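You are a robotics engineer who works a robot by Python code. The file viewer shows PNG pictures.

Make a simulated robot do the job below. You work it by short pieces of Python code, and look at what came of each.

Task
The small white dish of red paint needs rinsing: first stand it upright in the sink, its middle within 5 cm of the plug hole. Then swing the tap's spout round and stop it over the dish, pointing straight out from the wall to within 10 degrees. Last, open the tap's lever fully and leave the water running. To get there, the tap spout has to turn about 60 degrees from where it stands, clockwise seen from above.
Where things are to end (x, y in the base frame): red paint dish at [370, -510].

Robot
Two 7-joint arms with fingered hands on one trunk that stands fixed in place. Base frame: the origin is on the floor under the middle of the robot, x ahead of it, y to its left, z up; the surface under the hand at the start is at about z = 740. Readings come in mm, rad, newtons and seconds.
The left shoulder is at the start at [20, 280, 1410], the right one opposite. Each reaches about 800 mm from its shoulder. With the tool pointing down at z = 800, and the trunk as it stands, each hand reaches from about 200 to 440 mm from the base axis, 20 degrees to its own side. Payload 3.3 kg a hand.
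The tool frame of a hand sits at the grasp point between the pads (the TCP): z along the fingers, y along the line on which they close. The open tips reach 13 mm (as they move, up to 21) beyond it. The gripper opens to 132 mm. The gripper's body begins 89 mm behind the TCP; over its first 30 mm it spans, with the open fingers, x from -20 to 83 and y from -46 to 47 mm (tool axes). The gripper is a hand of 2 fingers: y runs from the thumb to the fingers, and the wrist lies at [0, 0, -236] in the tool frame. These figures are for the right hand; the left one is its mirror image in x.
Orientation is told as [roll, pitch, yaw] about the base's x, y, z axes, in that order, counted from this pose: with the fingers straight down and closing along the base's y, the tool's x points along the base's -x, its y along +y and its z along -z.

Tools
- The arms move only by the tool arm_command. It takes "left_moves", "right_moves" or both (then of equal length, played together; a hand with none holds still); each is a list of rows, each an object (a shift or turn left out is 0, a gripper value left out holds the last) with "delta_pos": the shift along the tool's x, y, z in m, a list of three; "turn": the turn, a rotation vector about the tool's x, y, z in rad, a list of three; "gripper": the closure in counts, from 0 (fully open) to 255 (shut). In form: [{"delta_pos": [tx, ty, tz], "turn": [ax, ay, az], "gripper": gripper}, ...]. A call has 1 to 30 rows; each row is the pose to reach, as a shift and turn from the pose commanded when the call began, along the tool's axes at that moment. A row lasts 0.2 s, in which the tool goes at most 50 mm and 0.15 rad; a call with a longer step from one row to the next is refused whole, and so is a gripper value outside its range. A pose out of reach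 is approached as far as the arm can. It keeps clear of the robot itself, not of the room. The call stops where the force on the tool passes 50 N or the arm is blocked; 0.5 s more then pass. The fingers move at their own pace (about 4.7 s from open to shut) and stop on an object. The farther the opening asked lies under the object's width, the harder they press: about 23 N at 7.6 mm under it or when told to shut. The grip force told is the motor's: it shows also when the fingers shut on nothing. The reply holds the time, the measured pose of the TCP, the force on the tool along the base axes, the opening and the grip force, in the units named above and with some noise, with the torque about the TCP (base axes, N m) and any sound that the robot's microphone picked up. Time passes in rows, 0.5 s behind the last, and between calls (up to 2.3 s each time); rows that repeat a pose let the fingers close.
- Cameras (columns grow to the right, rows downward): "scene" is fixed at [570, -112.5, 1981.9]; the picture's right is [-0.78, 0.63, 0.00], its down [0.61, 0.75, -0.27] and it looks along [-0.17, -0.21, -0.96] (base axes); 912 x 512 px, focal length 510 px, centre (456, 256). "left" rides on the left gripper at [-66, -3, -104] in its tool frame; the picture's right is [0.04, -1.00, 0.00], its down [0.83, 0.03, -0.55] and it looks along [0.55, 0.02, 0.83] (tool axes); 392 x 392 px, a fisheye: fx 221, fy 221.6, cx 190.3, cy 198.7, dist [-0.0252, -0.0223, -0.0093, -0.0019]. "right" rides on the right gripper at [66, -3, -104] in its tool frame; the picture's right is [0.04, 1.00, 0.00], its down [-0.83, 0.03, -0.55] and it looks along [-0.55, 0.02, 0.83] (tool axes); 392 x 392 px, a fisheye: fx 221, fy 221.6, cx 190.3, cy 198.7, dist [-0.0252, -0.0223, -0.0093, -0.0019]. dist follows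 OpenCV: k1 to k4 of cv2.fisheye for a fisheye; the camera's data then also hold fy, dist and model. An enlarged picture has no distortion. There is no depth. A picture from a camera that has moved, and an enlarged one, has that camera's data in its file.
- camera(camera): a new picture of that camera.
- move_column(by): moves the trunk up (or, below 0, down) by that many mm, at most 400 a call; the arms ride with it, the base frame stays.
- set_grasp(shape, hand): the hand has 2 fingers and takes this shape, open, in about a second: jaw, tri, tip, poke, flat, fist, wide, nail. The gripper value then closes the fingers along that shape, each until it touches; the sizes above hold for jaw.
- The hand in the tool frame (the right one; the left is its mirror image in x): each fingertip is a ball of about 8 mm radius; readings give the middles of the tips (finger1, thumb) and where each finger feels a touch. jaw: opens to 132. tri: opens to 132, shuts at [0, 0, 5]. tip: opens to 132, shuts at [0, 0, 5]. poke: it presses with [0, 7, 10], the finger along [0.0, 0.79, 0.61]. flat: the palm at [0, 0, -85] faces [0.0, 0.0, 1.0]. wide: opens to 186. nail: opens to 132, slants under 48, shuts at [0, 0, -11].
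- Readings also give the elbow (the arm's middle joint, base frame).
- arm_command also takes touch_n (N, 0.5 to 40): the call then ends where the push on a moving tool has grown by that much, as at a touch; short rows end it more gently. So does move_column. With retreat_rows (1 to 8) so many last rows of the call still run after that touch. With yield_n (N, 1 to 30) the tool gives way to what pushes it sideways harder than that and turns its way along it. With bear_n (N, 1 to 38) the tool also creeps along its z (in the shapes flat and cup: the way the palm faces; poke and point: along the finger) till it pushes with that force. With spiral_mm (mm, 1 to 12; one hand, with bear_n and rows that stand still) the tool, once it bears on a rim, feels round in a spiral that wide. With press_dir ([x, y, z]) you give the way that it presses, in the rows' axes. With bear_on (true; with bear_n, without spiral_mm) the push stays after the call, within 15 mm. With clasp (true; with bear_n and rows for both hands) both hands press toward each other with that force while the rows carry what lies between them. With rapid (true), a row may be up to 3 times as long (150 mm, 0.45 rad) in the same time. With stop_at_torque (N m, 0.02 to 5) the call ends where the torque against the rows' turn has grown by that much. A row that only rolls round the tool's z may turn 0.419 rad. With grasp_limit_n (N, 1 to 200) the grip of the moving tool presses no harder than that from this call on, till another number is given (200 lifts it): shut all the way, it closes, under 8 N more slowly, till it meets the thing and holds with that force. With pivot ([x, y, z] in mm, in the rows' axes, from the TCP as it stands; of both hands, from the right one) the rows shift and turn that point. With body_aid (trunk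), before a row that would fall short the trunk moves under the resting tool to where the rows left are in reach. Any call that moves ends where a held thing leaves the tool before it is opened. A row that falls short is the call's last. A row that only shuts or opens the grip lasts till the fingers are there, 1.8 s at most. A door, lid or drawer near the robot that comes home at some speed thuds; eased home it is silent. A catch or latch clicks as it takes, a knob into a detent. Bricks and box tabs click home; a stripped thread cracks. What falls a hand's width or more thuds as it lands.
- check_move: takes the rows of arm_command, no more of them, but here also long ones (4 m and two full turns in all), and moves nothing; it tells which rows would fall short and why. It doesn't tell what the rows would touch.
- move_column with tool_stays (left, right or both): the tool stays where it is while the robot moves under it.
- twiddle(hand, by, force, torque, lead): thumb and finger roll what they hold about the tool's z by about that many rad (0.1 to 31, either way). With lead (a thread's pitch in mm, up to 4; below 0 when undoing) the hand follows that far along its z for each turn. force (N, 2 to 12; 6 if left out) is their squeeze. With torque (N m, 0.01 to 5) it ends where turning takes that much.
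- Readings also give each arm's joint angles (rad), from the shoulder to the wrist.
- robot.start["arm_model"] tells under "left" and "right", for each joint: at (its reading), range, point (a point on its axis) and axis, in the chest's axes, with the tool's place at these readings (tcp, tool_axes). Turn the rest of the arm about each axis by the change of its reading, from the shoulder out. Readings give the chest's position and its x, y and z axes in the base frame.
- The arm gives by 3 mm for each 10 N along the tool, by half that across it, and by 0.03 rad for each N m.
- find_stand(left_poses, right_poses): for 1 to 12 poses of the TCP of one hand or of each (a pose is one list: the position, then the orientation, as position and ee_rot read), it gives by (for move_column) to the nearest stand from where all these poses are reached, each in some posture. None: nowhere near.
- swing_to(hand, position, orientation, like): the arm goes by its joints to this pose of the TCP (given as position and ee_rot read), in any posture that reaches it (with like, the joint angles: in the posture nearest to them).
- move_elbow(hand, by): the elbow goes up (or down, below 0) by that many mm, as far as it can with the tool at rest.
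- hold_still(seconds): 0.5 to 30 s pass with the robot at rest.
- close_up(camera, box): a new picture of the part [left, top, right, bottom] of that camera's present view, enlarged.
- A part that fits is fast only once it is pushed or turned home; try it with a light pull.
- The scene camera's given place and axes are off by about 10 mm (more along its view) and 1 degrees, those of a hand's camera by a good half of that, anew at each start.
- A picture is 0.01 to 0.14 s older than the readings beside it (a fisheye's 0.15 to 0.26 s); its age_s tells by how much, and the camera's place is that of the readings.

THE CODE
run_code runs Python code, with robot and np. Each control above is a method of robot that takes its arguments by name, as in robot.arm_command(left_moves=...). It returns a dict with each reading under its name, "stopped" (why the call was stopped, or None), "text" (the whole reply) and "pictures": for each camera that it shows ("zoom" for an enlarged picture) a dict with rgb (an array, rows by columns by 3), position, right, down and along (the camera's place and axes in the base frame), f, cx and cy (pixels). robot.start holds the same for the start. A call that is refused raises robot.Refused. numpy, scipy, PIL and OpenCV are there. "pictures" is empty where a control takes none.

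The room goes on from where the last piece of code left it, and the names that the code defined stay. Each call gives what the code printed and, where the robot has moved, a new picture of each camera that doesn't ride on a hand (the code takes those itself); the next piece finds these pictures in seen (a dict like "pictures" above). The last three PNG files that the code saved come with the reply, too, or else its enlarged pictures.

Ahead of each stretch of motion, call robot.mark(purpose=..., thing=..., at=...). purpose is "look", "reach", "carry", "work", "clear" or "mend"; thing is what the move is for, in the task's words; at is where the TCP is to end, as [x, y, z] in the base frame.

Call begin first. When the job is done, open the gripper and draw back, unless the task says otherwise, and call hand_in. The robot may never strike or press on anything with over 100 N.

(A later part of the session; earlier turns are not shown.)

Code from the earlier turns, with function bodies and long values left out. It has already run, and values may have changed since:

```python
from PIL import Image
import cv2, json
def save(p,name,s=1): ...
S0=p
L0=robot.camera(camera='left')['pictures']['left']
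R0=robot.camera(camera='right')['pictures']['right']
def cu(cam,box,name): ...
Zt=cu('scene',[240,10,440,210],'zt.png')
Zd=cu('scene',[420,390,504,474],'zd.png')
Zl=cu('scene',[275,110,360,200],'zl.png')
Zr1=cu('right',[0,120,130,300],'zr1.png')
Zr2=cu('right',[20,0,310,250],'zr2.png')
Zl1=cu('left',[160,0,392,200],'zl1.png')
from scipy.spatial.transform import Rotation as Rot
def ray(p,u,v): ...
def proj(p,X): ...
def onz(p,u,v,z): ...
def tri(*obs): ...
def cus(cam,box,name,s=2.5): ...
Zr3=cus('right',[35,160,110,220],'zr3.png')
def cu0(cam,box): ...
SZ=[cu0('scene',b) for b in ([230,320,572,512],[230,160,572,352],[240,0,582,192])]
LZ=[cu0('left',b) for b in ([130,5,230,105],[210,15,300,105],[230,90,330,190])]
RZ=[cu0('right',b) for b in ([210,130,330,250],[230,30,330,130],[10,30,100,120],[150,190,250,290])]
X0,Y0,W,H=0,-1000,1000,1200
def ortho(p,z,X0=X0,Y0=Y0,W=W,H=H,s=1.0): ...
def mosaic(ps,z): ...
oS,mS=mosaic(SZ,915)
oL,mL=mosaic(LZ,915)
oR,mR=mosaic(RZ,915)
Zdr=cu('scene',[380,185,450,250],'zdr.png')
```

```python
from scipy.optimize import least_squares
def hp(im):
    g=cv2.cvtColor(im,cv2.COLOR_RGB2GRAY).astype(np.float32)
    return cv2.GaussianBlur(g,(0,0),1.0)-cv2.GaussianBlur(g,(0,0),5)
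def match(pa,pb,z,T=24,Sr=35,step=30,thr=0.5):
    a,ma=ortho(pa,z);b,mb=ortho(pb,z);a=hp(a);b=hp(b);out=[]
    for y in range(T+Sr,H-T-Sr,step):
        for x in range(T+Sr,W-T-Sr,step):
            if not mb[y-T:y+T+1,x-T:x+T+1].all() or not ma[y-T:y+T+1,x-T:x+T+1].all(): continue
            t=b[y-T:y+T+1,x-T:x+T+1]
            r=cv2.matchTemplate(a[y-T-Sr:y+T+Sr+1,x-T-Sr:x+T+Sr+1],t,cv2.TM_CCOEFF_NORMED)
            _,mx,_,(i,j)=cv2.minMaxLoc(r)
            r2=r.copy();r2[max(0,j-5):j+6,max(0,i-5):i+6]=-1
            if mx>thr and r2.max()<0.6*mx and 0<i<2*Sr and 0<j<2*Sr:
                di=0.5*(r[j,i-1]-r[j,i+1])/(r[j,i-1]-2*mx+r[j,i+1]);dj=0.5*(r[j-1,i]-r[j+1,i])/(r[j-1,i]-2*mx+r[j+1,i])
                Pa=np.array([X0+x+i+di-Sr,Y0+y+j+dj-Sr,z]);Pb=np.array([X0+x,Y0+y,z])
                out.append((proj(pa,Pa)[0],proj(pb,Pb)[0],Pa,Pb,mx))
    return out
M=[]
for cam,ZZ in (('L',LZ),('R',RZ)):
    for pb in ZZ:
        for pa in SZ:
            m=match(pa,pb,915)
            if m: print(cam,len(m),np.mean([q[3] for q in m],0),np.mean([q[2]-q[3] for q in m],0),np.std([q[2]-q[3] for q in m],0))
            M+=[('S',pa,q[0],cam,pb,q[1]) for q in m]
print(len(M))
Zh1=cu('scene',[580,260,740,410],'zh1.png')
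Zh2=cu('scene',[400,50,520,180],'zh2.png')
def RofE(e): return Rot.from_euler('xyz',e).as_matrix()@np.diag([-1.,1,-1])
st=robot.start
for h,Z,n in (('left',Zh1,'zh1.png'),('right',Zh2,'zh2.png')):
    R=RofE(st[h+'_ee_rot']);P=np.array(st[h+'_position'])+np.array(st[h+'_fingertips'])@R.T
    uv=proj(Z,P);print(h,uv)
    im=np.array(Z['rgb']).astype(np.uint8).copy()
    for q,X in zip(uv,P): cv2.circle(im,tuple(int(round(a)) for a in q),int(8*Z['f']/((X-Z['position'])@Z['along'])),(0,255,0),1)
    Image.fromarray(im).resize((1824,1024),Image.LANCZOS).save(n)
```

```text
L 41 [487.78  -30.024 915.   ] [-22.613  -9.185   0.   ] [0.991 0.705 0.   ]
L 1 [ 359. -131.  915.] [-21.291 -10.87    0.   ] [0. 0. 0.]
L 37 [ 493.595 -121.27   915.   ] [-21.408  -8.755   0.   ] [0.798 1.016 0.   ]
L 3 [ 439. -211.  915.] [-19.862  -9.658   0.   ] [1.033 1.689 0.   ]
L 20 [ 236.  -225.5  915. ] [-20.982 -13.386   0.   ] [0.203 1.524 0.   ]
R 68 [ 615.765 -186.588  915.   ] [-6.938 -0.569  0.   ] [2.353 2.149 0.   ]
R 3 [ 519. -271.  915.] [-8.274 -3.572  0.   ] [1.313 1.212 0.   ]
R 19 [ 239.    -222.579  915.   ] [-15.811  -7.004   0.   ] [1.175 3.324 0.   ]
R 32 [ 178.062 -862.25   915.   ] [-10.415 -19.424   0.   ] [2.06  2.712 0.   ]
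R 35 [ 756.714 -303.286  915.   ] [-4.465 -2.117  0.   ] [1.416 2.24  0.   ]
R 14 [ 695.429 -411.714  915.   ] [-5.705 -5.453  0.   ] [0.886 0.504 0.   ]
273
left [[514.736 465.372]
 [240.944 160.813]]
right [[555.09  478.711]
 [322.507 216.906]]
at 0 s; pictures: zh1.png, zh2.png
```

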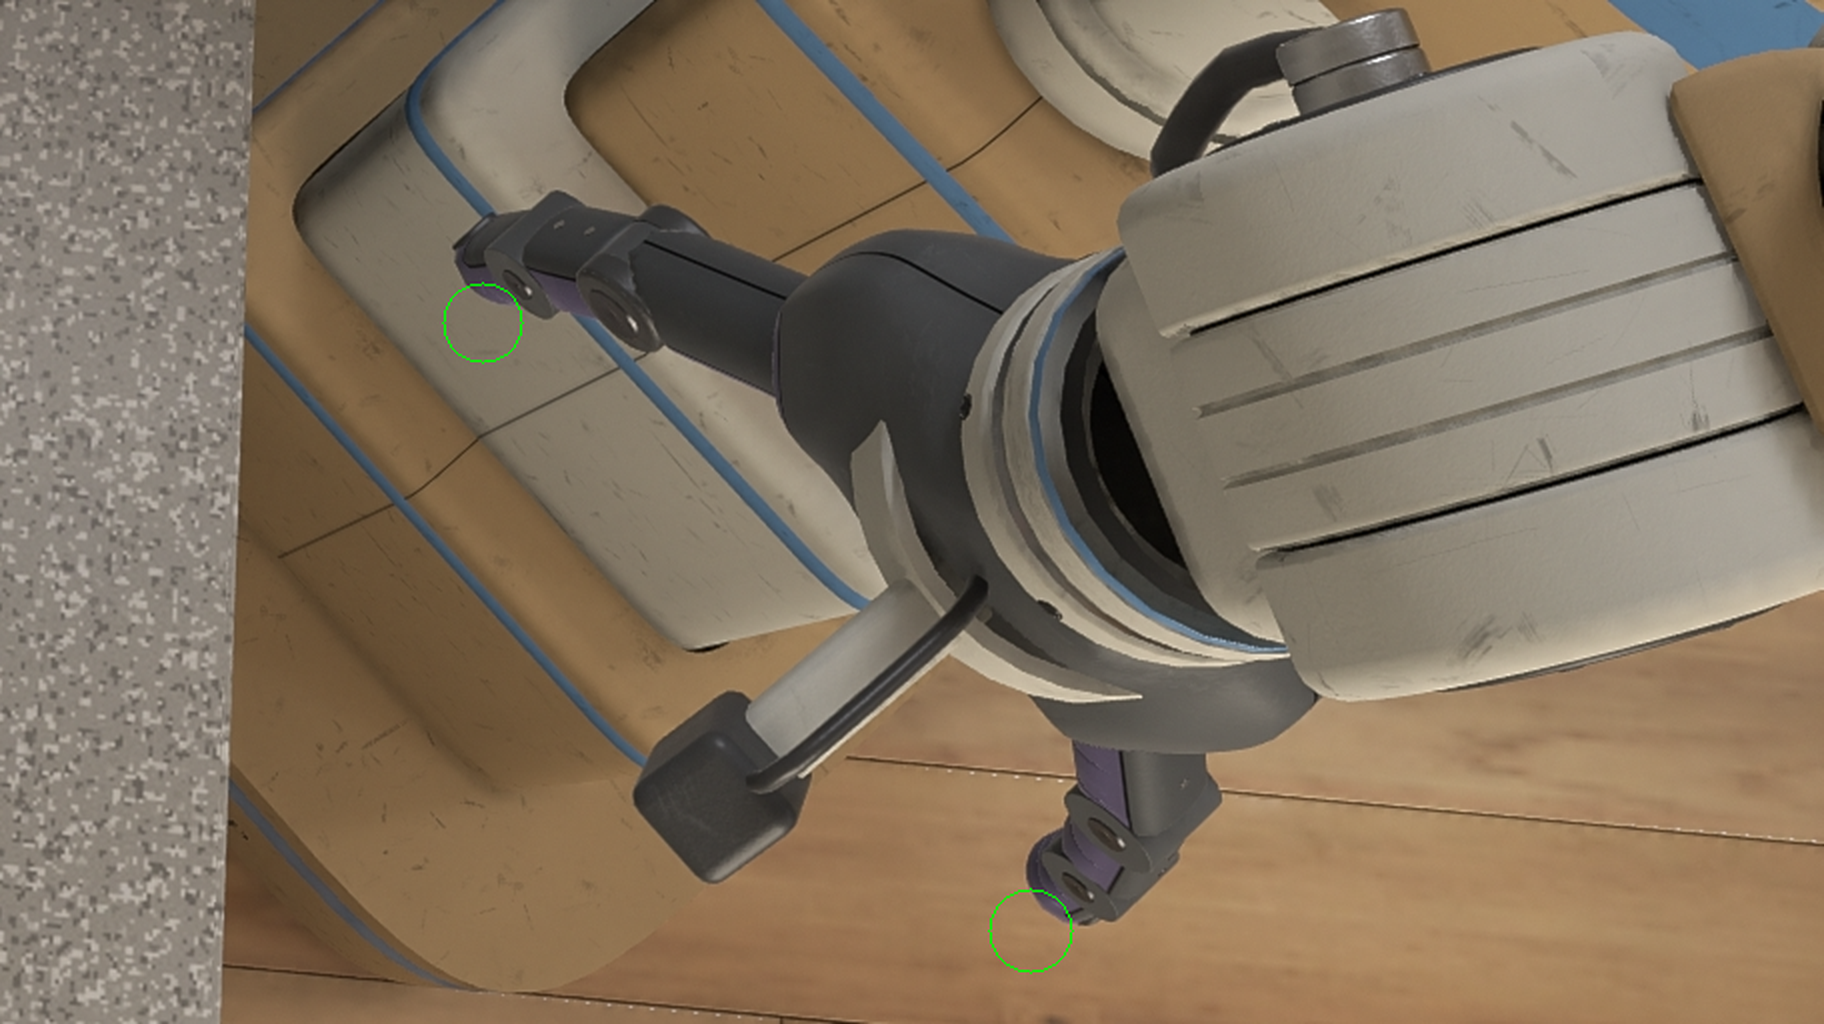

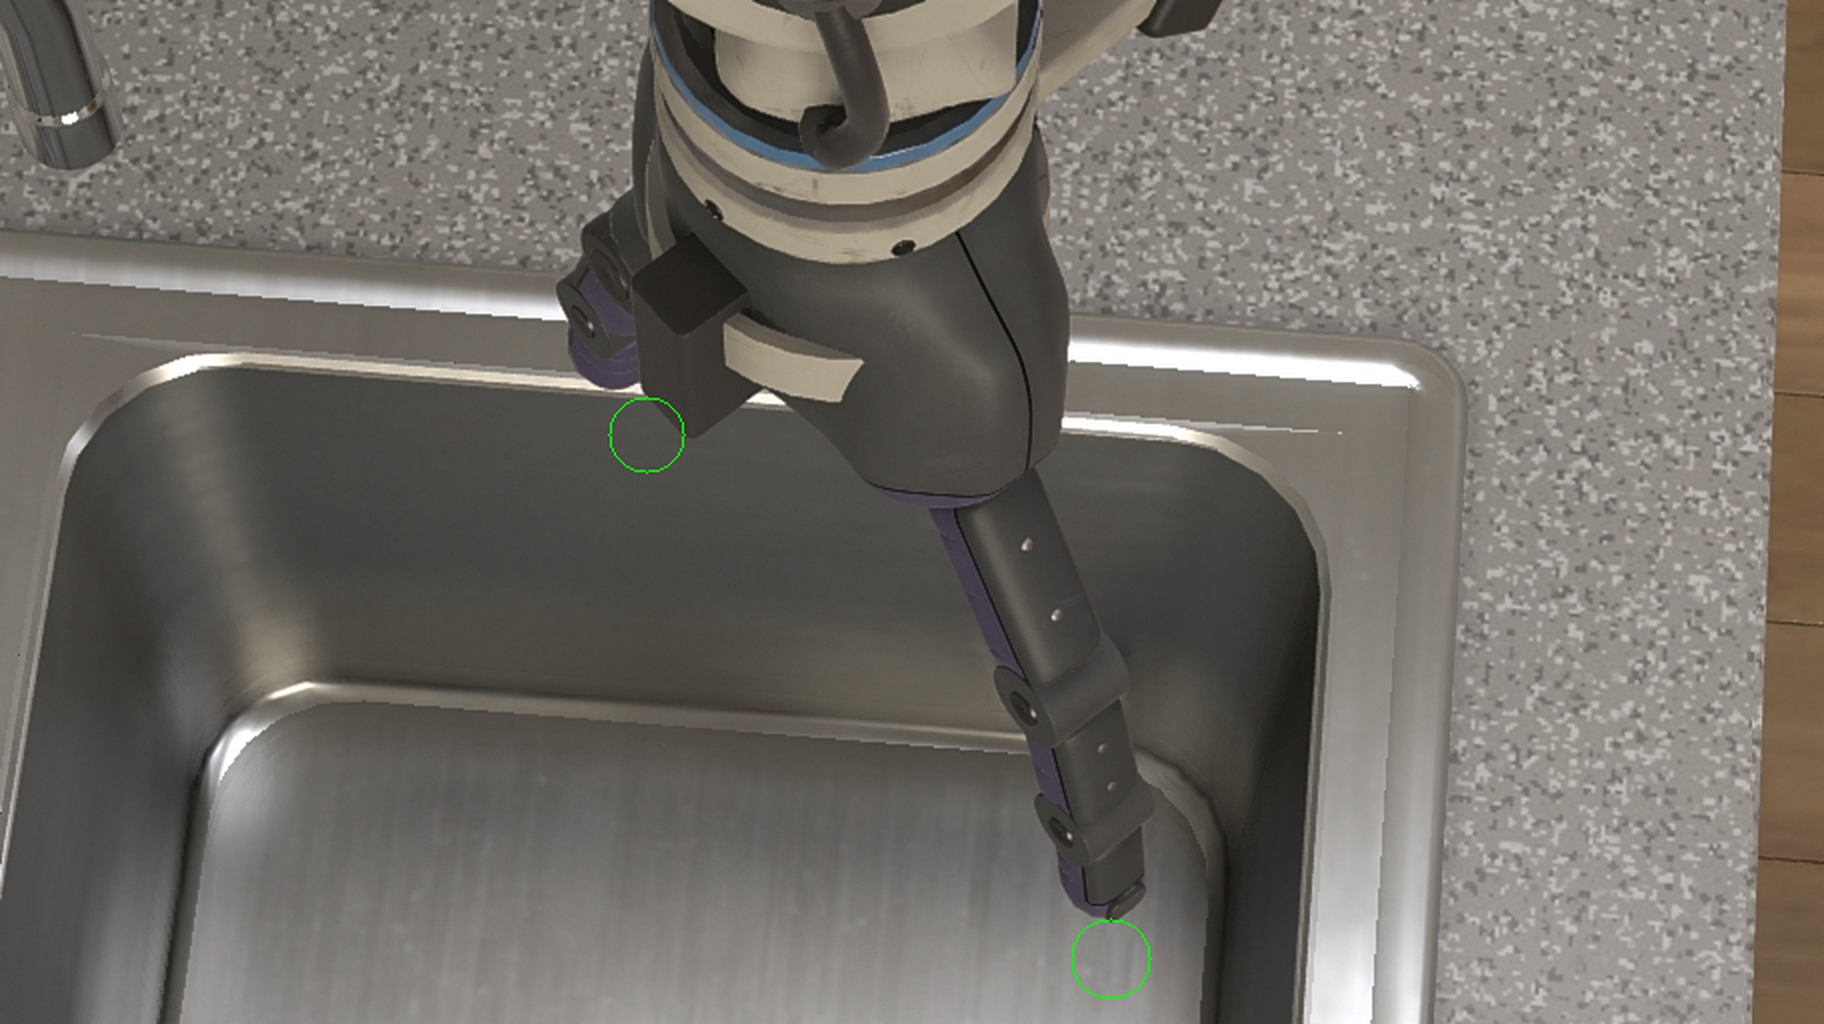

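```python
def corr(p,e):
    B=np.stack([p['right'],p['down'],p['along']],1).astype(float)
    U,_,Vt=np.linalg.svd(B);B=U@Vt
    B2=B@Rot.from_rotvec(e[3:6]).as_matrix()
    q=dict(p);q['position']=np.array(p['position'])+B@e[:3];q['right'],q['down'],q['along']=B2.T
    return q
def tips(st,h):
    R=RofE(st[h+'_ee_rot']);return np.array(st[h+'_position'])+np.array(st[h+'_fingertips'])@R.T
tl=tips(st,'left');tr=tips(st,'right')
ims=[];TZ={}
for h,p0,tp in (('left',L0,tl),('right',R0,tr)):
    for i in range(2):
        u,v=proj(p0,tp[i])[0]
        z=cu0(h,[int(u-28),int(v-28),int(u+28),int(v+28)]);TZ[h,i]=z
        im=np.array(z['rgb']).astype(np.uint8).copy()
        d=tp[i]-z['position'];d/=np.linalg.norm(d);a=np.cross(d,[0,0,1.]);a/=np.linalg.norm(a);b=np.cross(d,a)
        for t in np.linspace(0,6.28,40):
            q=proj(z,tp[i]+8*(a*np.cos(t)+b*np.sin(t)))[0];cv2.circle(im,(int(round(q[0])),int(round(q[1]))),1,(0,255,0),-1)
        ims.append(im)
Image.fromarray(np.hstack(ims)).save('tips.png')
KN=[('S',Zh1,np.array([1069,880])/2,tl[0],2.),('S',Zh1,np.array([496,264])/2,tl[1],2.),('S',Zh2,np.array([1100,878])/2,tr[0],2.),('S',Zh2,np.array([607,350])/2,tr[1],2.)]
IDX={'S':0,'L':6,'R':12}
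def rays(p,uv):
    uv=np.atleast_2d(uv)
    d=np.outer((uv[:,0]-p['cx'])/p['f'],p['right'])+np.outer((uv[:,1]-p['cy'])/p['f'],p['down'])+p['along']
    return d/np.linalg.norm(d,axis=1)[:,None]
def group(M):
    G={}
    for ca,pa,ua,cb,pb,ub in M:
        G.setdefault((id(pa),id(pb)),[ca,pa,[],cb,pb,[]]);g=G[(id(pa),id(pb))];g[2].append(ua);g[5].append(ub)
    return [(a,b,np.array(c),d,e,np.array(f)) for a,b,c,d,e,f in G.values()]
def res(x,G):
    r=[];z=x[18]
    for ca,pa,ua,cb,pb,ub in G:
        P=[]
        for c,p,u in ((ca,pa,ua),(cb,pb,ub)):
            q=corr(p,x[IDX[c]:IDX[c]+6]);d=rays(q,u);P.append(q['position']+d*((z-q['position'][2])/d[:,2])[:,None])
        r.append(((P[0]-P[1])[:,:2]/0.7).ravel())
    for c,p,u,X,s in KN:
        q=corr(p,x[IDX[c]:IDX[c]+6]);o,d=ray(q,*u);v=X-o;r.append((v-d*(v@d))/s)
    r.append(x[0:3]/[7,7,12]);r.append(x[3:6]/0.012)
    for i in (6,12): r.append(x[i:i+3]/4);r.append(x[i+3:i+6]/0.007)
    return np.concatenate(r)
x0=np.zeros(19);x0[18]=915
sol=least_squares(res,x0,args=(group(M),),loss='soft_l1',x_scale=[1,1,1,.002,.002,.002]*3+[1])
XC=sol.x;print(XC[:6],XC[6:12],XC[12:18],XC[18],np.sqrt(np.mean(sol.fun**2)));print(sol.fun[-30:])
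print(np.sqrt(np.diag(np.linalg.inv(sol.jac.T@sol.jac))))
def C(c,p): return corr(p,XC[IDX[c]:IDX[c]+6])
print('drain',tri((C('S',Zdr),462,254),(C('L',L0),333.7,93.7),(C('R',R0),154.3,110.8)))
print('tap base',tri((C('S',Zt),400,443),(C('R',Zr1),315,145),(C('L',Zl1),355,162)))
print('nozzle',tri((C('S',Zt),491,150),(C('R',Zr1),128,78)))
print('lever tip',tri((C('S',Zl),373,63),(C('R',Zr3),151/2.5,648/2.5)))
print('red dot',tri((C('S',Zl),494,228),(C('R',Zr3),519/2.5,362/2.5)))
```

```text
[-1.777  1.107 16.722 -0.013  0.005  0.013] [ 1.916  3.041  7.513 -0.007  0.001  0.   ] [ 1.154  1.984 -3.658  0.001  0.014  0.009] 923.1005358289046 1.0392254431877188
[ 0.063 -0.334 -0.112 -0.264  0.261  0.1    0.275 -0.181 -0.038 -0.608  0.157  0.129 -0.254  0.158  1.394 -1.123  0.399  1.072  0.479  0.76   1.878 -0.93
  0.205  0.015  0.288  0.496 -0.914  0.134  1.94   1.354]
[1.796 1.372 3.489 0.001 0.002 0.004 1.874 1.711 3.678 0.002 0.003 0.004 2.239 3.766 2.36  0.    0.002 0.003 6.542]
drain (array([ 372.296, -508.977,  747.879]), [1.0, 1.2, 0.3])
tap base (array([ 515.747, -649.505,  929.06 ]), [0.5, 0.9, 0.7])
nozzle (array([ 337.328, -693.687, 1126.813]), [0.3, 0.3])
lever tip (array([ 469.695, -696.416, 1078.818]), [0.0, 0.0])
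red dot (array([ 463.344, -678.956,  975.308]), [0.1, 0.1])
at 0 s; pictures: tips.png
```

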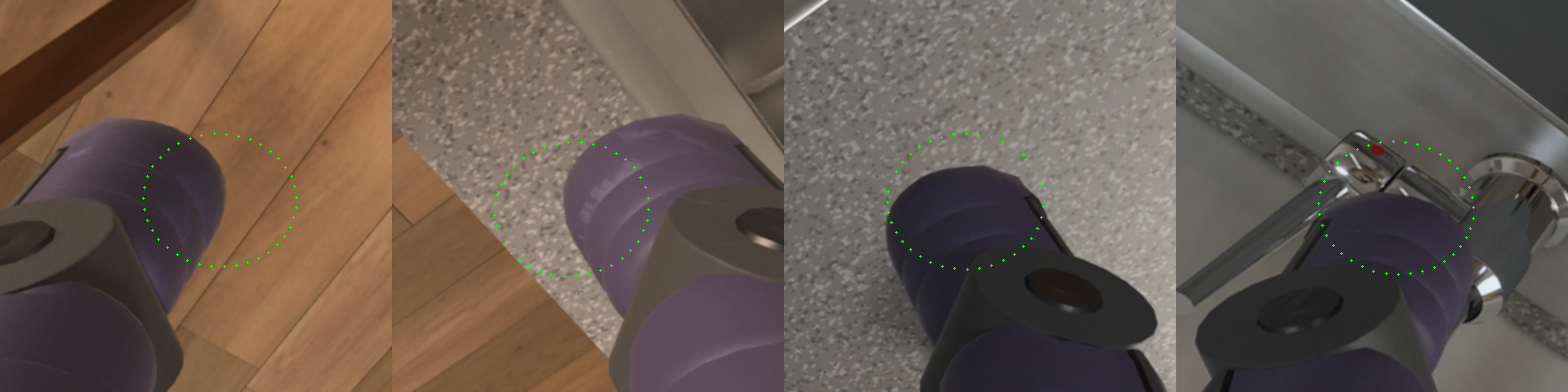

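```python
KN+=[('L',TZ['left',0],np.array([147,185.]),tl[0],1.),('L',TZ['left',1],np.array([250,183.]),tl[1],1.),('R',TZ['right',0],np.array([180,234.]),tr[0],1.),('R',TZ['right',1],np.array([220,261.]),tr[1],1.)]
sol=least_squares(res,XC,args=(group(M),),loss='soft_l1',x_scale=[1,1,1,.002,.002,.002]*3+[1])
XC=sol.x;print(XC[:6],XC[6:12],XC[12:18],XC[18],np.sqrt(np.mean(sol.fun**2)));print(sol.fun[-42:])
print(np.sqrt(np.diag(np.linalg.inv(sol.jac.T@sol.jac))))
def report():
    print('drain',tri((C('S',Zdr),462,254),(C('L',L0),333.7,93.7),(C('R',R0),154.3,110.8)))
    print('tap base',tri((C('S',Zt),400,443),(C('R',Zr1),315,145),(C('L',Zl1),355,162)))
    print('nozzle',tri((C('S',Zt),491,150),(C('R',Zr1),128,78)))
    print('lever tip',tri((C('S',Zl),373,63),(C('R',Zr3),151/2.5,648/2.5)))
    print('lever root',tri((C('S',Zl),441,205),(C('R',Zr3),445/2.5,425/2.5)))
    print('red dot',tri((C('S',Zl),494,228),(C('R',Zr3),519/2.5,362/2.5)))
report()
zc=XC[18];Sc=C('S',S0)
for n,(u,v) in dict(edge1=(572,20),edge2=(556,500),wall1=(318,30),wall2=(229,490),bBL=(330,270),bBR=(353,108),bFR=(512,125),bFL=(503,282),bL=(420,296),bR=(400,97)).items(): print(n,onz(Sc,u,v,zc))
Zl4=cus('left',[185,0,225,4],'zl4.png') if False else None
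for b in ([160,0,250,16],[175,0,235,16]):
    try:
        Zl4=cus('left',b,'zl4_%d.png'%b[0]); globals()['Zl4_%d'%b[0]]=Zl4
    except Exception as e: print(e)
```

```text
[-2.146  1.232 16.177 -0.014  0.005  0.014] [ 0.233  0.814 13.635 -0.006  0.001  0.001] [-1.982 -4.959 -0.202  0.001  0.013  0.011] 910.9211516923544 1.0480502285499773
[-0.199 -0.563 -0.086 -0.424  0.095  0.146  0.277 -0.268 -0.01  -0.523  0.106  0.127  0.295  0.124 -0.074 -0.183  0.196 -0.037  0.422 -0.323  0.042 -0.446
  0.124 -0.38  -0.307  0.176  1.348 -1.13   0.43   1.175  0.058  0.203  3.409 -0.899  0.163  0.21  -0.495 -1.24  -0.05   0.13   1.844  1.509]
[1.513 1.132 1.953 0.001 0.001 0.003 0.891 0.678 0.945 0.002 0.002 0.003 0.831 0.716 0.862 0.    0.002 0.002 1.633]
drain (array([ 369.898, -513.384,  733.846]), [1.0, 1.3, 0.3])
tap base (array([ 514.857, -655.77 ,  917.183]), [0.4, 0.8, 0.6])
nozzle (array([ 334.253, -700.338, 1117.094]), [0.3, 0.3])
lever tip (array([ 468.22 , -703.273, 1068.517]), [0.0, 0.0])
lever root (array([ 472.643, -699.881,  974.643]), [0.1, 0.1])
red dot (array([ 461.817, -685.588,  963.753]), [0.1, 0.1])
edge1 [-215.366 -608.901  910.921]
edge2 [549.303 157.114 910.921]
wall1 [ 278.436 -984.387  910.921]
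wall2 [1015.383 -256.488  910.921]
bBL [ 611.946 -481.129  910.921]
bBR [ 341.445 -759.332  910.921]
bFR [  87.216 -489.278  910.921]
bFL [ 347.048 -225.244  910.921]
bL [ 500.444 -314.575  910.921]
bR [ 239.764 -711.92   910.921]
at 0 s; pictures: zl4_160.png, zl4_175.png
```

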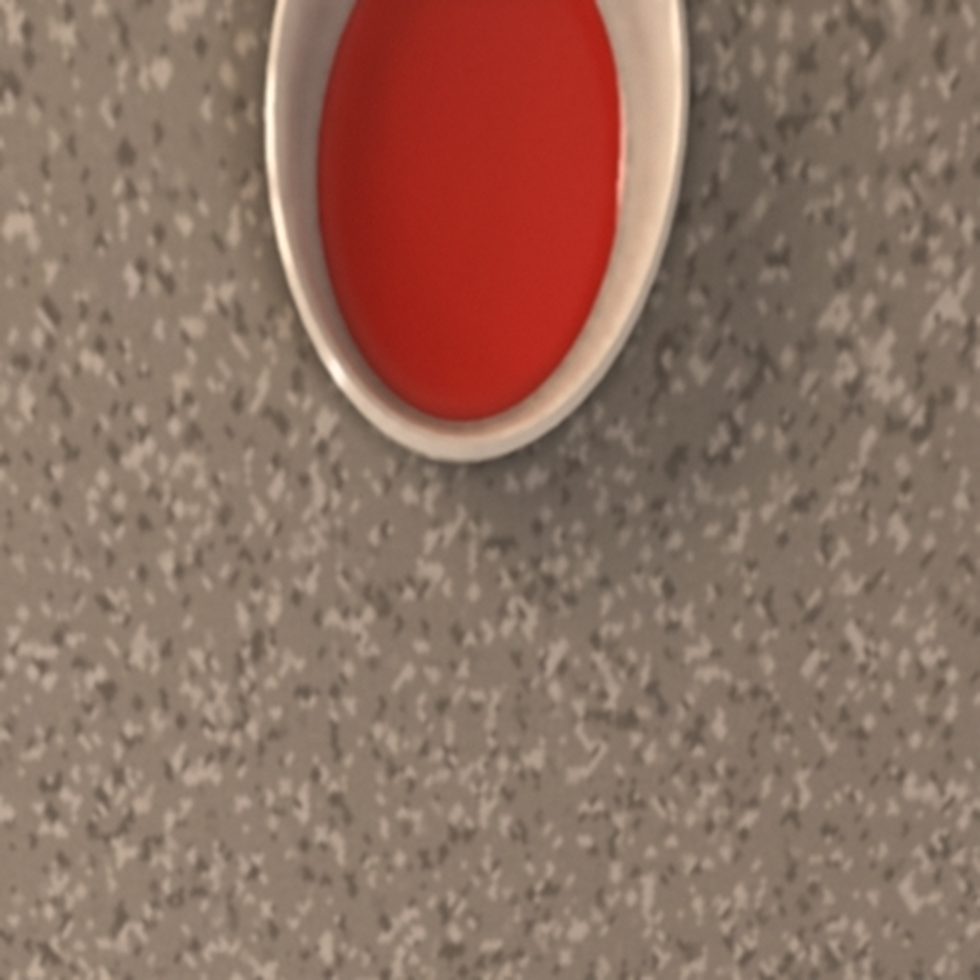

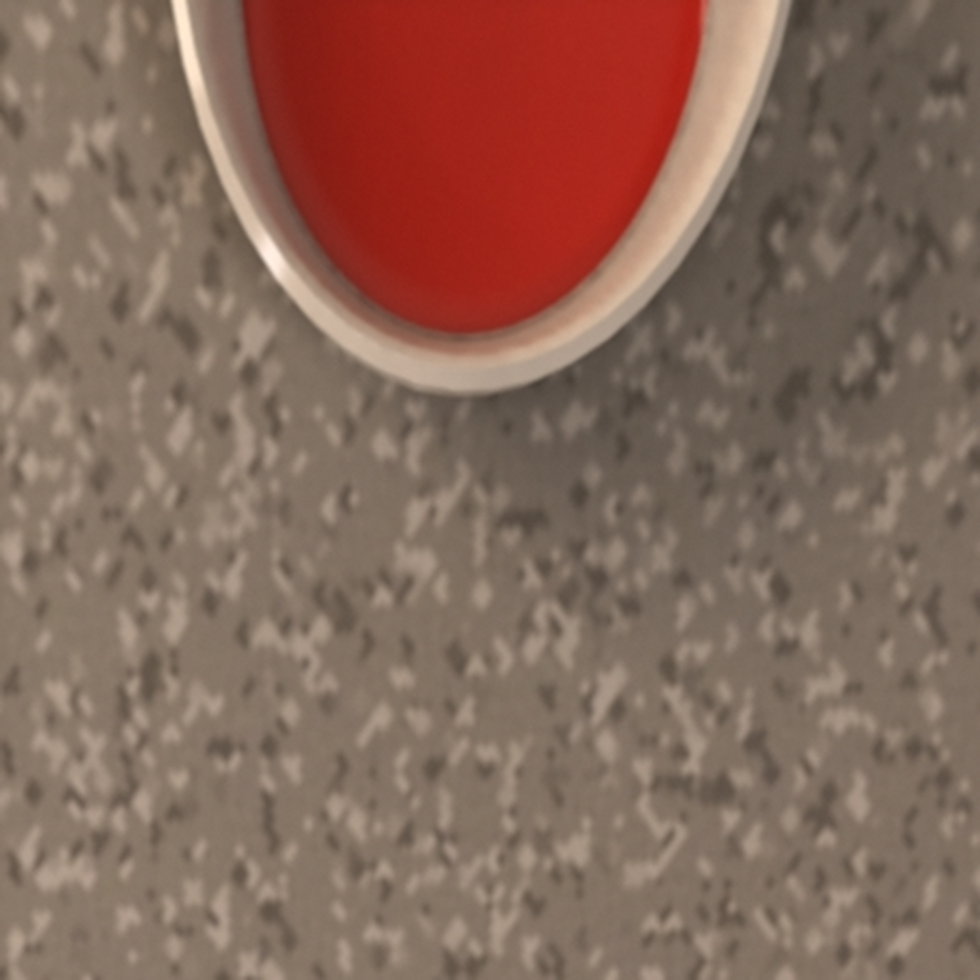

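```python
def circ_res(x,obs):
    r=[]
    for p,pts in obs:
        for u,v in pts:
            P=onz(p,u,v,x[2]);r.append(np.hypot(P[0]-x[0],P[1]-x[1])-x[3])
    return r
obs=[(C('S',Zd),[(335.5,257),(583,257),(459,126),(459,388.5)]),(C('L',Zl4_160),[(265/2.5,120/2.5),(689/2.5,70/2.5),(333/2.5,382/2.5)]),(C('L',Zl1),[(53,54.5)])]
s=least_squares(circ_res,[610,-50,940,39],args=(obs,));print('rim',s.x,s.fun);rim=s.x
obs=[(C('S',Zd),[(365.5,254),(551.5,254),(459,155),(459,351.5)]),(C('L',Zl4_160),[(317/2.5,180/2.5),(625/2.5,130/2.5),(462/2.5,421/2.5)]),(C('L',Zl1),[(53,73)])]
s=least_squares(circ_res,[610,-50,940,30],args=(obs,));print('paint',s.x,s.fun)
P=onz(C('L',Zl4_175),462/2.5,394/2.5,zc);print('base r',np.hypot(*(P[:2]-rim[:2])))
def pose(az,tilt,flip=False,roll=0):
    # fingers point down, leaning by tilt toward azimuth az
    R=Rot.from_euler('z',az,degrees=True).as_matrix()@Rot.from_euler('y',-tilt,degrees=True).as_matrix()@np.diag([-1.,1,-1])
    return R@Rot.from_euler('z',roll+(180 if flip else 0),degrees=True).as_matrix()
def EofR(R): return Rot.from_matrix(R@np.diag([-1.,1,-1])).as_euler('xyz')
def pl(P,R): return [float(a) for a in list(P)+list(EofR(R))]
D=np.array([rim[0],rim[1],zc+22])
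for tilt in (0,15,25,35,45):
    for flip in (False,True):
        r=robot.find_stand(right_poses=[pl(D,pose(21,tilt,flip))])
        r2=robot.find_stand(right_poses=[pl([375,-518,756],pose(-40,tilt,flip))])
        r3=robot.find_stand(right_poses=[pl(D,pose(21,tilt,flip)),pl([375,-518,756],pose(-40,tilt,flip))])
        print(tilt,flip,r['text'].replace('\n',' | '),'//',r2['text'].replace('\n',' | '),'//',r3['text'].replace('\n',' | '))
```

```text
rim [605.41  -52.395 936.207  39.051] [-0.277 -0.079 -0.321  0.34  -0.478  0.423  0.395 -0.003]
paint [605.385 -52.589 922.949  29.619] [-0.158  0.13  -0.383  0.416 -0.472  0.337  0.229 -0.099]
base r 30.928532451115927
0 False by: None // by: -300.0 // by: None
0 True by: None // by: -300.0 // by: None
15 False by: None // by: -200.0 // by: None
15 True by: None // by: -200.0 // by: None
25 False by: -300.0 // by: -200.0 // by: -300.0
25 True by: -200.0 // by: -200.0 // by: -200.0
35 False by: -300.0 // by: -200.0 // by: -300.0
35 True by: -400.0 // by: -200.0 // by: -200.0
45 False by: -300.0 // by: -200.0 // by: -300.0
45 True by: -400.0 // by: -200.0 // by: -400.0
at 0 s; pictures: scene
```

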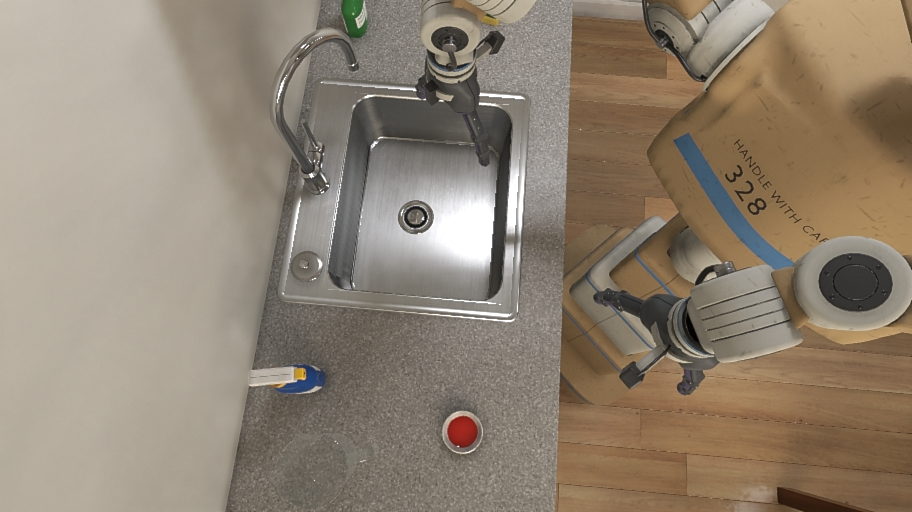

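```python
AM=robot.start['arm_model']
CH0=np.array(st['chest position']);CA=np.array(st['chest axes']).T
def fk(h,q,dz=0):
    m=AM[h];R=np.eye(3);t=np.zeros(3);pts=[]
    for i in range(7):
        p=np.array(m['point'][i]);a=np.array(m['axis'][i]);a=a/np.linalg.norm(a)
        pts.append(R@p+t)
        Ri=Rot.from_rotvec(a*(q[i]-m['at'][i])).as_matrix()
        t=t+R@(p-Ri@p);R=R@Ri
    P=R@np.array(m['tcp'])+t;Rt=R@np.array(m['tool_axes']).T
    c=CH0+[0,0,dz]
    return CA@P+c,CA@Rt,np.array(pts)@CA.T+c
qR0=np.array(st['right_joint angles']);qL0=np.array(st['left_joint angles'])
print(fk('right',qR0)[0],fk('left',qL0)[0],fk('right',qR0)[2][3]);print(fk('left',qL0)[2])
RG=np.array(AM['right']['range'])
def ik(P,R,dz,q0,w=0.02,h='right'):
    def f(q):
        p,r,_=fk(h,q,dz)
        return np.concatenate([(p-P)/5,Rot.from_matrix(r@R.T).as_rotvec()*50,w*(q-q0)])
    s=least_squares(f,np.clip(q0,RG[:,0]+.06,RG[:,1]-.06),bounds=(RG[:,0]+.05,RG[:,1]-.05),max_nfev=60)
    return s.x,np.linalg.norm(s.fun[:6])
rng=np.random.default_rng(0)
for name,P,R in (('dish',D,pose(21,30)),('sink',np.array([378,-521,756.]),pose(-35,30))):
    for dz in (-150,-250):
        print(name,dz);out=[]
        for k in range(14):
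            q,e=ik(P,R,dz,rng.uniform(RG[:,0],RG[:,1]))
            if e<0.1: out.append((q,fk('right',q,dz)[2][3]))
        for q,e in sorted(out,key=lambda a:a[0][2]): print('  ',q,e)
print('torso corner',tri((C('S',S0),648,152),(C('L',L0),603/2,555/2)))
```

```text
[ 316.448 -417.6   1269.512] [ 343.173   -7.474 1313.232] [ 109.763 -474.399 1609.993]
[[  20.315  215.005 1410.999]
 [  20.288  281.006 1410.937]
 [  62.615  255.531 1483.044]
 [ 173.913  175.171 1636.398]
 [ 285.417   18.277 1582.093]
 [ 342.826   -7.506 1549.538]
 [ 342.927   -7.535 1494.536]]
dish -150
   [ 1.559 -0.095 -1.984  0.744 -0.825  0.01   0.588] [ 307.824 -225.953 1246.077]
   [ 1.38  -0.067 -1.38   0.619 -0.988 -0.385  0.116] [ 305.001 -232.163 1211.374]
   [ 1.312 -0.062 -1.159  0.615 -0.993 -0.554 -0.047] [ 302.818 -235.276 1197.874]
   [ 1.265 -0.062 -1.018  0.626 -0.981 -0.666 -0.153] [ 300.682 -237.255 1187.81 ]
   [ 1.204 -0.066 -0.857  0.653 -0.951 -0.797 -0.284] [ 297.048 -238.787 1174.358]
   [ 0.902 -0.193 -0.317  0.905 -0.419 -1.261 -1.121] [ 260.095 -214.888 1105.865]
   [ 0.841 -0.289 -0.241  0.951  0.038 -1.304 -1.603] [ 245.371 -189.777 1096.578]
dish -250
   [ 1.961 -0.148 -2.448  1.008 -0.564  0.356  1.087] [ 292.736 -218.368 1249.298]
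   [ 1.68  -0.06  -1.64   0.737 -1.126 -0.093  0.433] [ 308.042 -233.709 1190.436]
   [ 1.655 -0.06  -1.557  0.711 -1.155 -0.156  0.378] [ 308.479 -233.453 1185.327]
   [ 1.451 -0.083 -0.87   0.615 -1.248 -0.742 -0.035] [ 309.038 -233.518 1144.377]
   [ 0.976 -0.315 -0.215  1.079  0.055 -1.563 -1.611] [ 263.743 -183.476 1029.603]
sink -150
   [ 1.102  1.109 -2.02   1.57  -0.368 -0.635  0.891] [ 151.062 -528.758 1181.05 ]
   [ 0.826  1.148 -1.622  1.566 -0.426 -0.672  0.741] [ 126.501 -533.252 1161.304]
   [ 0.825  1.148 -1.619  1.566 -0.426 -0.672  0.741] [ 126.379 -533.261 1161.196]
   [ 0.712  1.149 -1.461  1.564 -0.445 -0.687  0.684] [ 117.477 -533.578 1153.273]
   [ 0.059  0.955 -0.446  1.553 -0.546 -0.83   0.201] [  56.57  -509.992 1084.523]
   [ 0.021  0.063  0.549  1.584 -0.016 -1.112 -1.482] [  50.594 -312.569  971.824]
   [ 1.29  -0.073  2.305  1.568  0.402 -0.655  2.452] [ 295.702 -279.152 1161.502]
   [ 1.399  0.063  2.516  1.574  0.315 -0.609  2.243] [ 301.886 -314.128 1188.534]
   [ 1.399  0.063  2.516  1.574  0.315 -0.609  2.243] [ 301.886 -314.128 1188.534]
sink -250
   [ 1.787  1.187 -2.516  1.879 -0.616 -0.614  1.133] [ 146.979 -543.221 1165.15 ]
   [ 1.693  1.231 -2.371  1.876 -0.664 -0.63   1.093] [ 137.83  -547.374 1154.844]
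   [ 1.631  1.252 -2.281  1.873 -0.69  -0.639  1.072] [ 133.066 -549.218 1149.137]
   [ 1.414  1.298 -1.992  1.868 -0.757 -0.664  1.016] [ 120.85  -552.85  1133.294]
   [ 0.635  1.3   -1.021  1.85  -0.927 -0.743  0.868] [  92.547 -553.465 1088.133]
   [ 0.348  1.232 -0.631  1.839 -1.013 -0.791  0.788] [  80.39  -548.528 1063.04 ]
   [ 0.078  0.078  0.5    1.897  0.286 -1.478 -1.747] [  67.629 -315.684  874.484]
   [ 0.073  0.071  0.573  1.902 -0.004 -1.479 -1.526] [  65.248 -315.511  874.081]
   [ 1.164 -0.282  1.645  1.835  1.047 -0.812  2.468] [ 283.721 -225.366 1045.108]
   [ 1.535 -0.125  2.15   1.871  0.722 -0.65   2.178] [ 311.687 -266.628 1134.852]
torso corner (array([  78.901, -207.585, 1196.037]), [1.2, 1.2])
at 0 s; pictures: none, as the robot has not moved
```

```python
def rowsto(P0,R0_,poses,grip=None):
    rows=[]
    for i,(P,R) in enumerate(poses):
        r={'delta_pos':[float(a) for a in R0_.T@(np.array(P)-P0)/1000],'turn':[float(a) for a in Rot.from_matrix(R0_.T@R).as_rotvec()]}
        if grip is not None: r['gripper']=float(grip[i] if hasattr(grip,'__len__') else grip)
        rows.append(r)
    return rows
def slerp(Ra,Rb,t): return Ra@Rot.from_rotvec(t*Rot.from_matrix(Ra.T@Rb).as_rotvec()).as_matrix()
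Pc=np.array(st['right_position']);Rc=RofE(st['right_ee_rot'])
for az,tilt in ((21,30),(35,32)):
    Rg=pose(az,tilt);Pg=D-Rg[:,2]*90+[0,0,160]
    poses=[(Pc+(Pg-Pc)*t,slerp(Rc,Rg,t)) for t in np.linspace(0,1,16)[1:]]
    r=robot.check_move(right_moves=rowsto(Pc,Rc,poses));print(az,tilt,Pg,r['text'])
def segd(a,b,c,d):
    t=np.linspace(0,1,15)[:,None];A=a+(b-a)*t;B=c+(d-c)*t
    return np.min(np.linalg.norm(A[:,None]-B[None],axis=2))
def caps(h,q,dz,half=75):
    P,R,J=fk(h,q,dz);sx=1 if h=='right' else -1
    T=lambda *v:P+R@np.array(v,float)
    return [(J[1],J[3],58),(J[3],J[4],55),(J[4],J[5],55),(J[5],T(0,0,-110),45),(T(0,0,-130),T(70*sx,0,-108),20),(T(0,35,-90),T(0,half,5),14),(T(0,-35,-90),T(0,-half,5),14)]
def selfclear(q,dz,qL=qL0):
    return min(segd(a,b,c,d)-r-s for a,b,r in caps('right',q,dz) for c,d,s in caps('left',qL,dz))
for az,tilt in ((21,30),(30,32),(35,32),(42,33)):
  for dz in (-160,-200):
    Rg=pose(az,tilt)
    for q3 in (-0.5,-1.0,-1.5):
        out=[]
        for P in (D-Rg[:,2]*90,D,D+[0,0,50]):
            q,e=ik(P,Rg,dz,np.array([1.3,0,q3,.7,-.9,-.5,0]),w=np.array([.001,.001,.1,.001,.001,.001,.001]))
            out.append((q,round(e,2),round(selfclear(q,dz))))
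        print(az,tilt,dz,out[1][0],[o[1:] for o in out])
```

```text
21 30 [ 563.399  -68.522 1170.863] right hand would fall short: row 9, 10, 11, 12, 13, 14, 15 (row 9: joint 1, 2 at its end (1 is at the shoulder); short by 17.0 mm and 0.017 rad; another posture of the arm reaches the last pose; with body_aid the robot looks for a place from which the rows are in reach)
right fingertips at the last pose, as now bent (base frame): [[538.0, 3.0, 1168.0], [591.0, -136.0, 1169.0]]
35 32 [ 566.343  -79.751 1169.245] right hand would fall short: row 10, 11, 12, 13, 14, 15 (row 10: joint 1, 2 at its end (1 is at the shoulder); short by 12.0 mm and 0.017 rad; another posture of the arm reaches the last pose; with body_aid the robot looks for a place from which the rows are in reach)
right fingertips at the last pose, as now bent (base frame): [[525.0, -16.0, 1167.0], [610.0, -138.0, 1167.0]]
21 30 -160 [ 1.112 -0.089 -0.601  0.735 -0.892 -1.016 -0.495] [(np.float64(0.0), 43), (np.float64(0.0), 53), (np.float64(0.0), 62)]
21 30 -160 [ 1.279 -0.059 -1.     0.639 -1.012 -0.681 -0.138] [(np.float64(0.0), 45), (np.float64(0.0), 56), (np.float64(0.0), 66)]
21 30 -160 [ 1.437 -0.064 -1.5    0.653 -0.997 -0.294  0.226] [(np.float64(0.0), 45), (np.float64(0.0), 50), (np.float64(0.0), 55)]
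21 30 -200 [ 1.186 -0.1   -0.539  0.739 -1.034 -1.073 -0.4  ] [(np.float64(0.77), 33), (np.float64(0.0), 60), (np.float64(0.0), 50)]
21 30 -200 [ 1.368 -0.058 -1.     0.654 -1.131 -0.667 -0.038] [(np.float64(0.0), 36), (np.float64(0.0), 69), (np.float64(0.0), 50)]
21 30 -200 [ 1.525 -0.051 -1.5    0.7   -1.082 -0.264  0.295] [(np.float64(0.0), 36), (np.float64(0.0), 56), (np.float64(0.0), 48)]
30 32 -160 [ 1.095 -0.045 -0.577  0.762 -0.94  -0.922 -0.626] [(np.float64(0.0), 67), (np.float64(0.0), 69), (np.float64(0.0), 76)]
30 32 -160 [ 1.255  0.007 -1.     0.712 -1.009 -0.589 -0.275] [(np.float64(0.0), 67), (np.float64(0.0), 72), (np.float64(0.0), 82)]
30 32 -160 [ 1.421  0.025 -1.5    0.759 -0.944 -0.235  0.09 ] [(np.float64(0.0), 67), (np.float64(0.0), 67), (np.float64(0.0), 75)]
30 32 -200 [ 1.169 -0.053 -0.526  0.772 -1.078 -0.973 -0.525] [(np.float64(0.0), 64), (np.float64(0.0), 75), (np.float64(0.0), 67)]
30 32 -200 [ 1.34   0.013 -1.     0.739 -1.121 -0.579 -0.175] [(np.float64(0.0), 64), (np.float64(0.0), 84), (np.float64(0.0), 67)]
30 32 -200 [ 1.509  0.039 -1.5    0.81  -1.024 -0.208  0.161] [(np.float64(0.0), 64), (np.float64(0.0), 77), (np.float64(0.0), 66)]
35 32 -160 [ 1.116 -0.042 -0.555  0.706 -0.965 -0.868 -0.722] [(np.float64(0.0), 80), (np.float64(0.0), 76), (np.float64(0.0), 84)]
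35 32 -160 [ 1.271  0.009 -1.     0.662 -1.017 -0.515 -0.377] [(np.float64(0.0), 80), (np.float64(0.0), 78), (np.float64(0.0), 92)]
35 32 -160 [ 1.423  0.03  -1.5    0.725 -0.938 -0.164 -0.016] [(np.float64(0.0), 80), (np.float64(0.0), 74), (np.float64(0.0), 85)]
35 32 -200 [ 1.185 -0.049 -0.5    0.722 -1.093 -0.926 -0.63 ] [(np.float64(0.0), 78), (np.float64(0.0), 81), (np.float64(0.0), 77)]
35 32 -200 [ 1.352  0.017 -1.     0.695 -1.122 -0.509 -0.281] [(np.float64(0.0), 78), (np.float64(0.0), 90), (np.float64(0.0), 77)]
35 32 -200 [ 1.504  0.047 -1.483  0.776 -1.02  -0.153  0.042] [(np.float64(0.0), 78), (np.float64(0.0), 86), (np.float64(0.0), 76)]
42 33 -160 [ 1.153 -0.027 -0.566  0.626 -0.999 -0.752 -0.834] [(np.float64(0.0), 98), (np.float64(0.0), 86), (np.float64(0.0), 94)]
42 33 -160 [ 1.284  0.016 -1.     0.603 -1.022 -0.41  -0.524] [(np.float64(0.0), 98), (np.float64(0.0), 86), (np.float64(0.0), 102)]
42 33 -160 [ 1.42   0.047 -1.5    0.693 -0.92  -0.069 -0.16 ] [(np.float64(0.0), 98), (np.float64(0.0), 83), (np.float64(0.0), 99)]
42 33 -200 [ 1.226 -0.024 -0.543  0.649 -1.12  -0.787 -0.726] [(np.float64(0.0), 100), (np.float64(0.0), 92), (np.float64(0.0), 93)]
42 33 -200 [ 1.361  0.031 -1.002  0.65  -1.119 -0.41  -0.429] [(np.float64(0.0), 100), (np.float64(0.0), 99), (np.float64(0.0), 93)]
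42 33 -200 [ 1.496  0.067 -1.472  0.749 -1.003 -0.071 -0.11 ] [(np.float64(0.0), 100), (np.float64(0.0), 96), (np.float64(0.0), 92)]
at 0 s; pictures: scene
```

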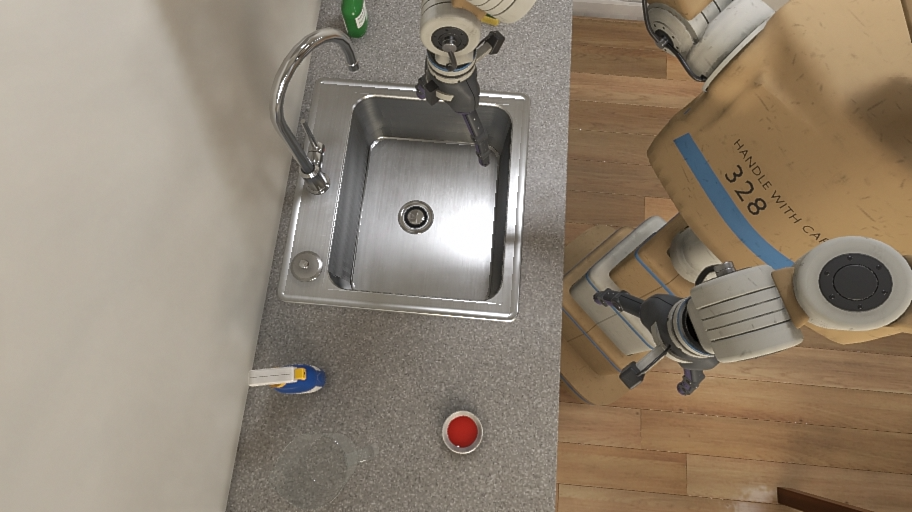

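```python
TB=np.array([514.9,-655.8]);NZ=np.array([334.3,-700.3,1117.])
u=np.append((NZ[:2]-TB)/np.linalg.norm(NZ[:2]-TB),0);nrm=np.cross([0,0,1],u)
print('spout az',np.degrees(np.arctan2(u[1],u[0]))%360,'reach',np.linalg.norm(NZ[:2]-TB))
SP=[]
for uv in [(377,408),(340,352),(300,290),(293,240),(308,165),(345,110),(390,72),(430,60),(462,75),(480,110),(487,135),(491,150)]:
    o,d=ray(C('S',Zt),*uv);X=o+d*((NZ-o)@nrm)/(d@nrm);SP.append(X);print(X,round((X[:2]-TB)@u[:2]))
SP=np.array(SP)
def tapclear(q,dz,SP=SP,half=75):
    return min(segd(a,b,SP[i],SP[i+1])-r-13 for a,b,r in caps('right',q,dz,half) for i in range(len(SP)-1))
DZ=-170
Rg=pose(33,32);Pg=D-Rg[:,2]*80+[0,0,-DZ]
for q3 in (-0.5,-1.0,-1.5,-2.0):
    q,e=ik(Pg,Rg,0,np.array([1.3,0,q3,.7,-.9,-.5,0]),w=np.array([.001,.001,.1,.001,.001,.001,.001]))
    print(q,e)
    for t in np.linspace(0,1,11):
        qq=qR0+(q-qR0)*t;P,R,J=fk('right',qq);print('   ',P.round(),R[:,2].round(2),J[3].round(),round(selfclear(qq,0)),round(tapclear(qq,0)))
```

```text
spout az 193.84199590502317 reach 186.00163977771805
[ 514.495 -655.9    988.582] 0
[ 514.722 -655.844 1086.799] 0
[ 514.377 -655.929 1176.066] 1
[ 500.233 -659.414 1218.498] 15
[ 466.825 -667.646 1258.454] 50
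[ 428.324 -677.133 1268.623] 89
[ 389.16  -686.782 1262.269] 130
[ 358.503 -694.336 1241.508] 161
[ 338.457 -699.276 1205.672] 182
[ 332.955 -700.631 1162.551] 187
[ 333.622 -700.467 1134.796] 187
[ 334.211 -700.322 1117.567] 186
[ 1.29   0.132 -0.814  1.071 -1.416 -0.695 -0.005] 0.00027577157380034005
    [ 316. -418. 1270.] [ 0. -0. -1.] [ 110. -474. 1610.] 237 179
    [ 344. -470. 1272.] [ 0.21  0.08 -0.98] [  71. -519. 1571.] 287 126
    [ 362. -512. 1255.] [ 0.36  0.12 -0.93] [  47. -551. 1516.] 319 85
    [ 380. -533. 1220.] [ 0.45  0.17 -0.88] [  42. -568. 1454.] 319 75
    [ 406. -525. 1175.] [ 0.5   0.22 -0.84] [  57. -569. 1392.] 319 85
    [ 440. -487. 1132.] [ 0.51  0.28 -0.82] [  91. -554. 1339.] 319 95
    [ 480. -421. 1102.] [ 0.48  0.34 -0.81] [ 138. -524. 1301.] 319 112
    [ 518. -337. 1092.] [ 0.45  0.39 -0.81] [ 191. -480. 1284.] 285 149
    [ 547. -246. 1102.] [ 0.41  0.4  -0.82] [ 242. -426. 1288.] 210 217
    [ 564. -156. 1130.] [ 0.4   0.36 -0.84] [ 282. -364. 1312.] 136 273
    [ 570.  -75. 1171.] [ 0.44  0.29 -0.85] [ 306. -297. 1349.] 77 336
[ 1.363  0.176 -1.     1.105 -1.351 -0.551  0.084] 7.86360176011625e-05
    [ 316. -418. 1270.] [ 0. -0. -1.] [ 110. -474. 1610.] 237 179
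    [ 340. -469. 1270.] [ 0.19  0.08 -0.98] [  70. -519. 1571.] 286 128
    [ 355. -508. 1251.] [ 0.33  0.14 -0.93] [  45. -551. 1518.] 319 91
    [ 373. -525. 1214.] [ 0.43  0.2  -0.88] [  40. -568. 1456.] 319 83
    [ 399. -512. 1169.] [ 0.47  0.26 -0.84] [  56. -569. 1395.] 319 92
    [ 435. -469. 1127.] [ 0.48  0.33 -0.81] [  91. -555. 1344.] 319 97
    [ 474. -402. 1100.] [ 0.45  0.39 -0.8 ] [ 139. -527. 1309.] 312 118
    [ 512. -319. 1093.] [ 0.41  0.43 -0.8 ] [ 193. -485. 1294.] 272 159
    [ 541. -231. 1104.] [ 0.38  0.43 -0.82] [ 245. -432. 1301.] 204 221
    [ 560. -148. 1131.] [ 0.38  0.38 -0.84] [ 285. -372. 1327.] 132 267
    [ 570.  -75. 1171.] [ 0.44  0.29 -0.85] [ 308. -307. 1366.] 77 330
[ 1.588  0.237 -1.5    1.205 -1.122 -0.215  0.333] 3.512931940834787e-08
    [ 316. -418. 1270.] [ 0. -0. -1.] [ 110. -474. 1610.] 237 179
    [ 330. -467. 1266.] [ 0.17  0.11 -0.98] [  67. -519. 1573.] 285 133
    [ 341. -497. 1240.] [ 0.29  0.2  -0.93] [  41. -550. 1519.] 319 107
    [ 358. -501. 1200.] [ 0.38  0.3  -0.88] [  36. -568. 1458.] 319 110
    [ 387. -474. 1156.] [ 0.41  0.39 -0.82] [  55. -570. 1399.] 319 109
    [ 424. -419. 1120.] [ 0.41  0.47 -0.78] [  94. -556. 1352.] 301 105
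    [ 463. -345. 1100.] [ 0.38  0.53 -0.76] [ 147. -529. 1324.] 264 137
    [ 496. -263. 1098.] [ 0.33  0.55 -0.77] [ 203. -489. 1319.] 228 185
    [ 523. -186. 1110.] [ 0.31  0.52 -0.8 ] [ 254. -439. 1336.] 180 220
    [ 546. -123. 1134.] [ 0.34  0.42 -0.84] [ 292. -381. 1371.] 119 267
    [ 570.  -75. 1171.] [ 0.44  0.29 -0.85] [ 310. -320. 1418.] 77 334
[ 1.781  0.215 -1.891  1.283 -0.877 -0.009  0.553] 0.0015281489084431113
    [ 316. -418. 1270.] [ 0. -0. -1.] [ 110. -474. 1610.] 237 179
    [ 325. -464. 1262.] [ 0.16  0.13 -0.98] [  64. -520. 1572.] 283 138
    [ 334. -487. 1232.] [ 0.28  0.26 -0.92] [  37. -552. 1517.] 313 122
    [ 353. -479. 1189.] [ 0.36  0.38 -0.85] [  34. -568. 1454.] 319 124
    [ 384. -438. 1147.] [ 0.39  0.49 -0.78] [  58. -569. 1396.] 301 109
    [ 421. -372. 1117.] [ 0.37  0.58 -0.72] [ 102. -554. 1352.] 264 119
    [ 456. -290. 1104.] [ 0.32  0.64 -0.7 ] [ 158. -525. 1331.] 223 158
    [ 484. -210. 1104.] [ 0.26  0.64 -0.72] [ 216. -483. 1336.] 191 200
    [ 507. -143. 1114.] [ 0.24  0.58 -0.78] [ 265. -432. 1364.] 151 229
    [ 533.  -98. 1133.] [ 0.3   0.46 -0.84] [ 297. -375. 1409.] 104 285
    [ 570.  -75. 1171.] [ 0.44  0.29 -0.85] [ 306. -315. 1463.] 77 357
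at 0 s; pictures: none, as the robot has not moved
```

```python
Rg=pose(33,32);G=np.array([rim[0],rim[1],935.])-3*Rg[:,2]
Pg=G-Rg[:,2]*50+[0,0,165]
q,e=ik(Pg,Rg,0,np.array([1.3,0,-1.5,.7,-.9,-.5,0]),w=np.array([.001,.001,.1,.001,.001,.001,.001]));print(Pg,q,e)
def show(r):
    global last
    last=r
    print('\n'.join(l for l in r['text'].split('\n') if not l.startswith(('left_','chest axes'))));print('stopped:',r['stopped'])
robot.mark(purpose='reach',thing='red paint dish',at=[float(a) for a in G])
r=robot.swing_to(hand='right',position=[float(a) for a in Pg],orientation=[float(a) for a in EofR(Rg)],like=[float(a) for a in q]);show(r)
R1=robot.camera(camera='right')['pictures']['right'];save(R1,'r1.png',2)
```

```text
[ 581.856  -67.692 1144.947] [ 1.529  0.182 -1.5    1.083 -1.065 -0.227  0.243] 2.776027225163649e-08
clock: 4.4
right_position: [581.9, -67.5, 1145.5]
right_ee_rot: [0.001, -0.556, 0.577]
right_contact_force: [-0.9, -0.5, -0.6]
right_moment: [-0.01, 0.01, 0.03]
right_width: 131.9
right_finger_force: 0.0
right_shape: jaw
right_fingertips: [[-1.3, 73.9, 4.8], [0.2, -75.1, 4.8]]
right_joint angles: [1.515, 0.188, -1.447, 1.105, -1.103, -0.264, 0.236]
right_elbow: [308.9, -306.6, 1394.3]
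trunk travel left (down, up): [-691.0, 70.0]
chest position: [6.1, -1.1, 1406.6]
stopped: None
at 4 s; pictures: scene, r1.png
```

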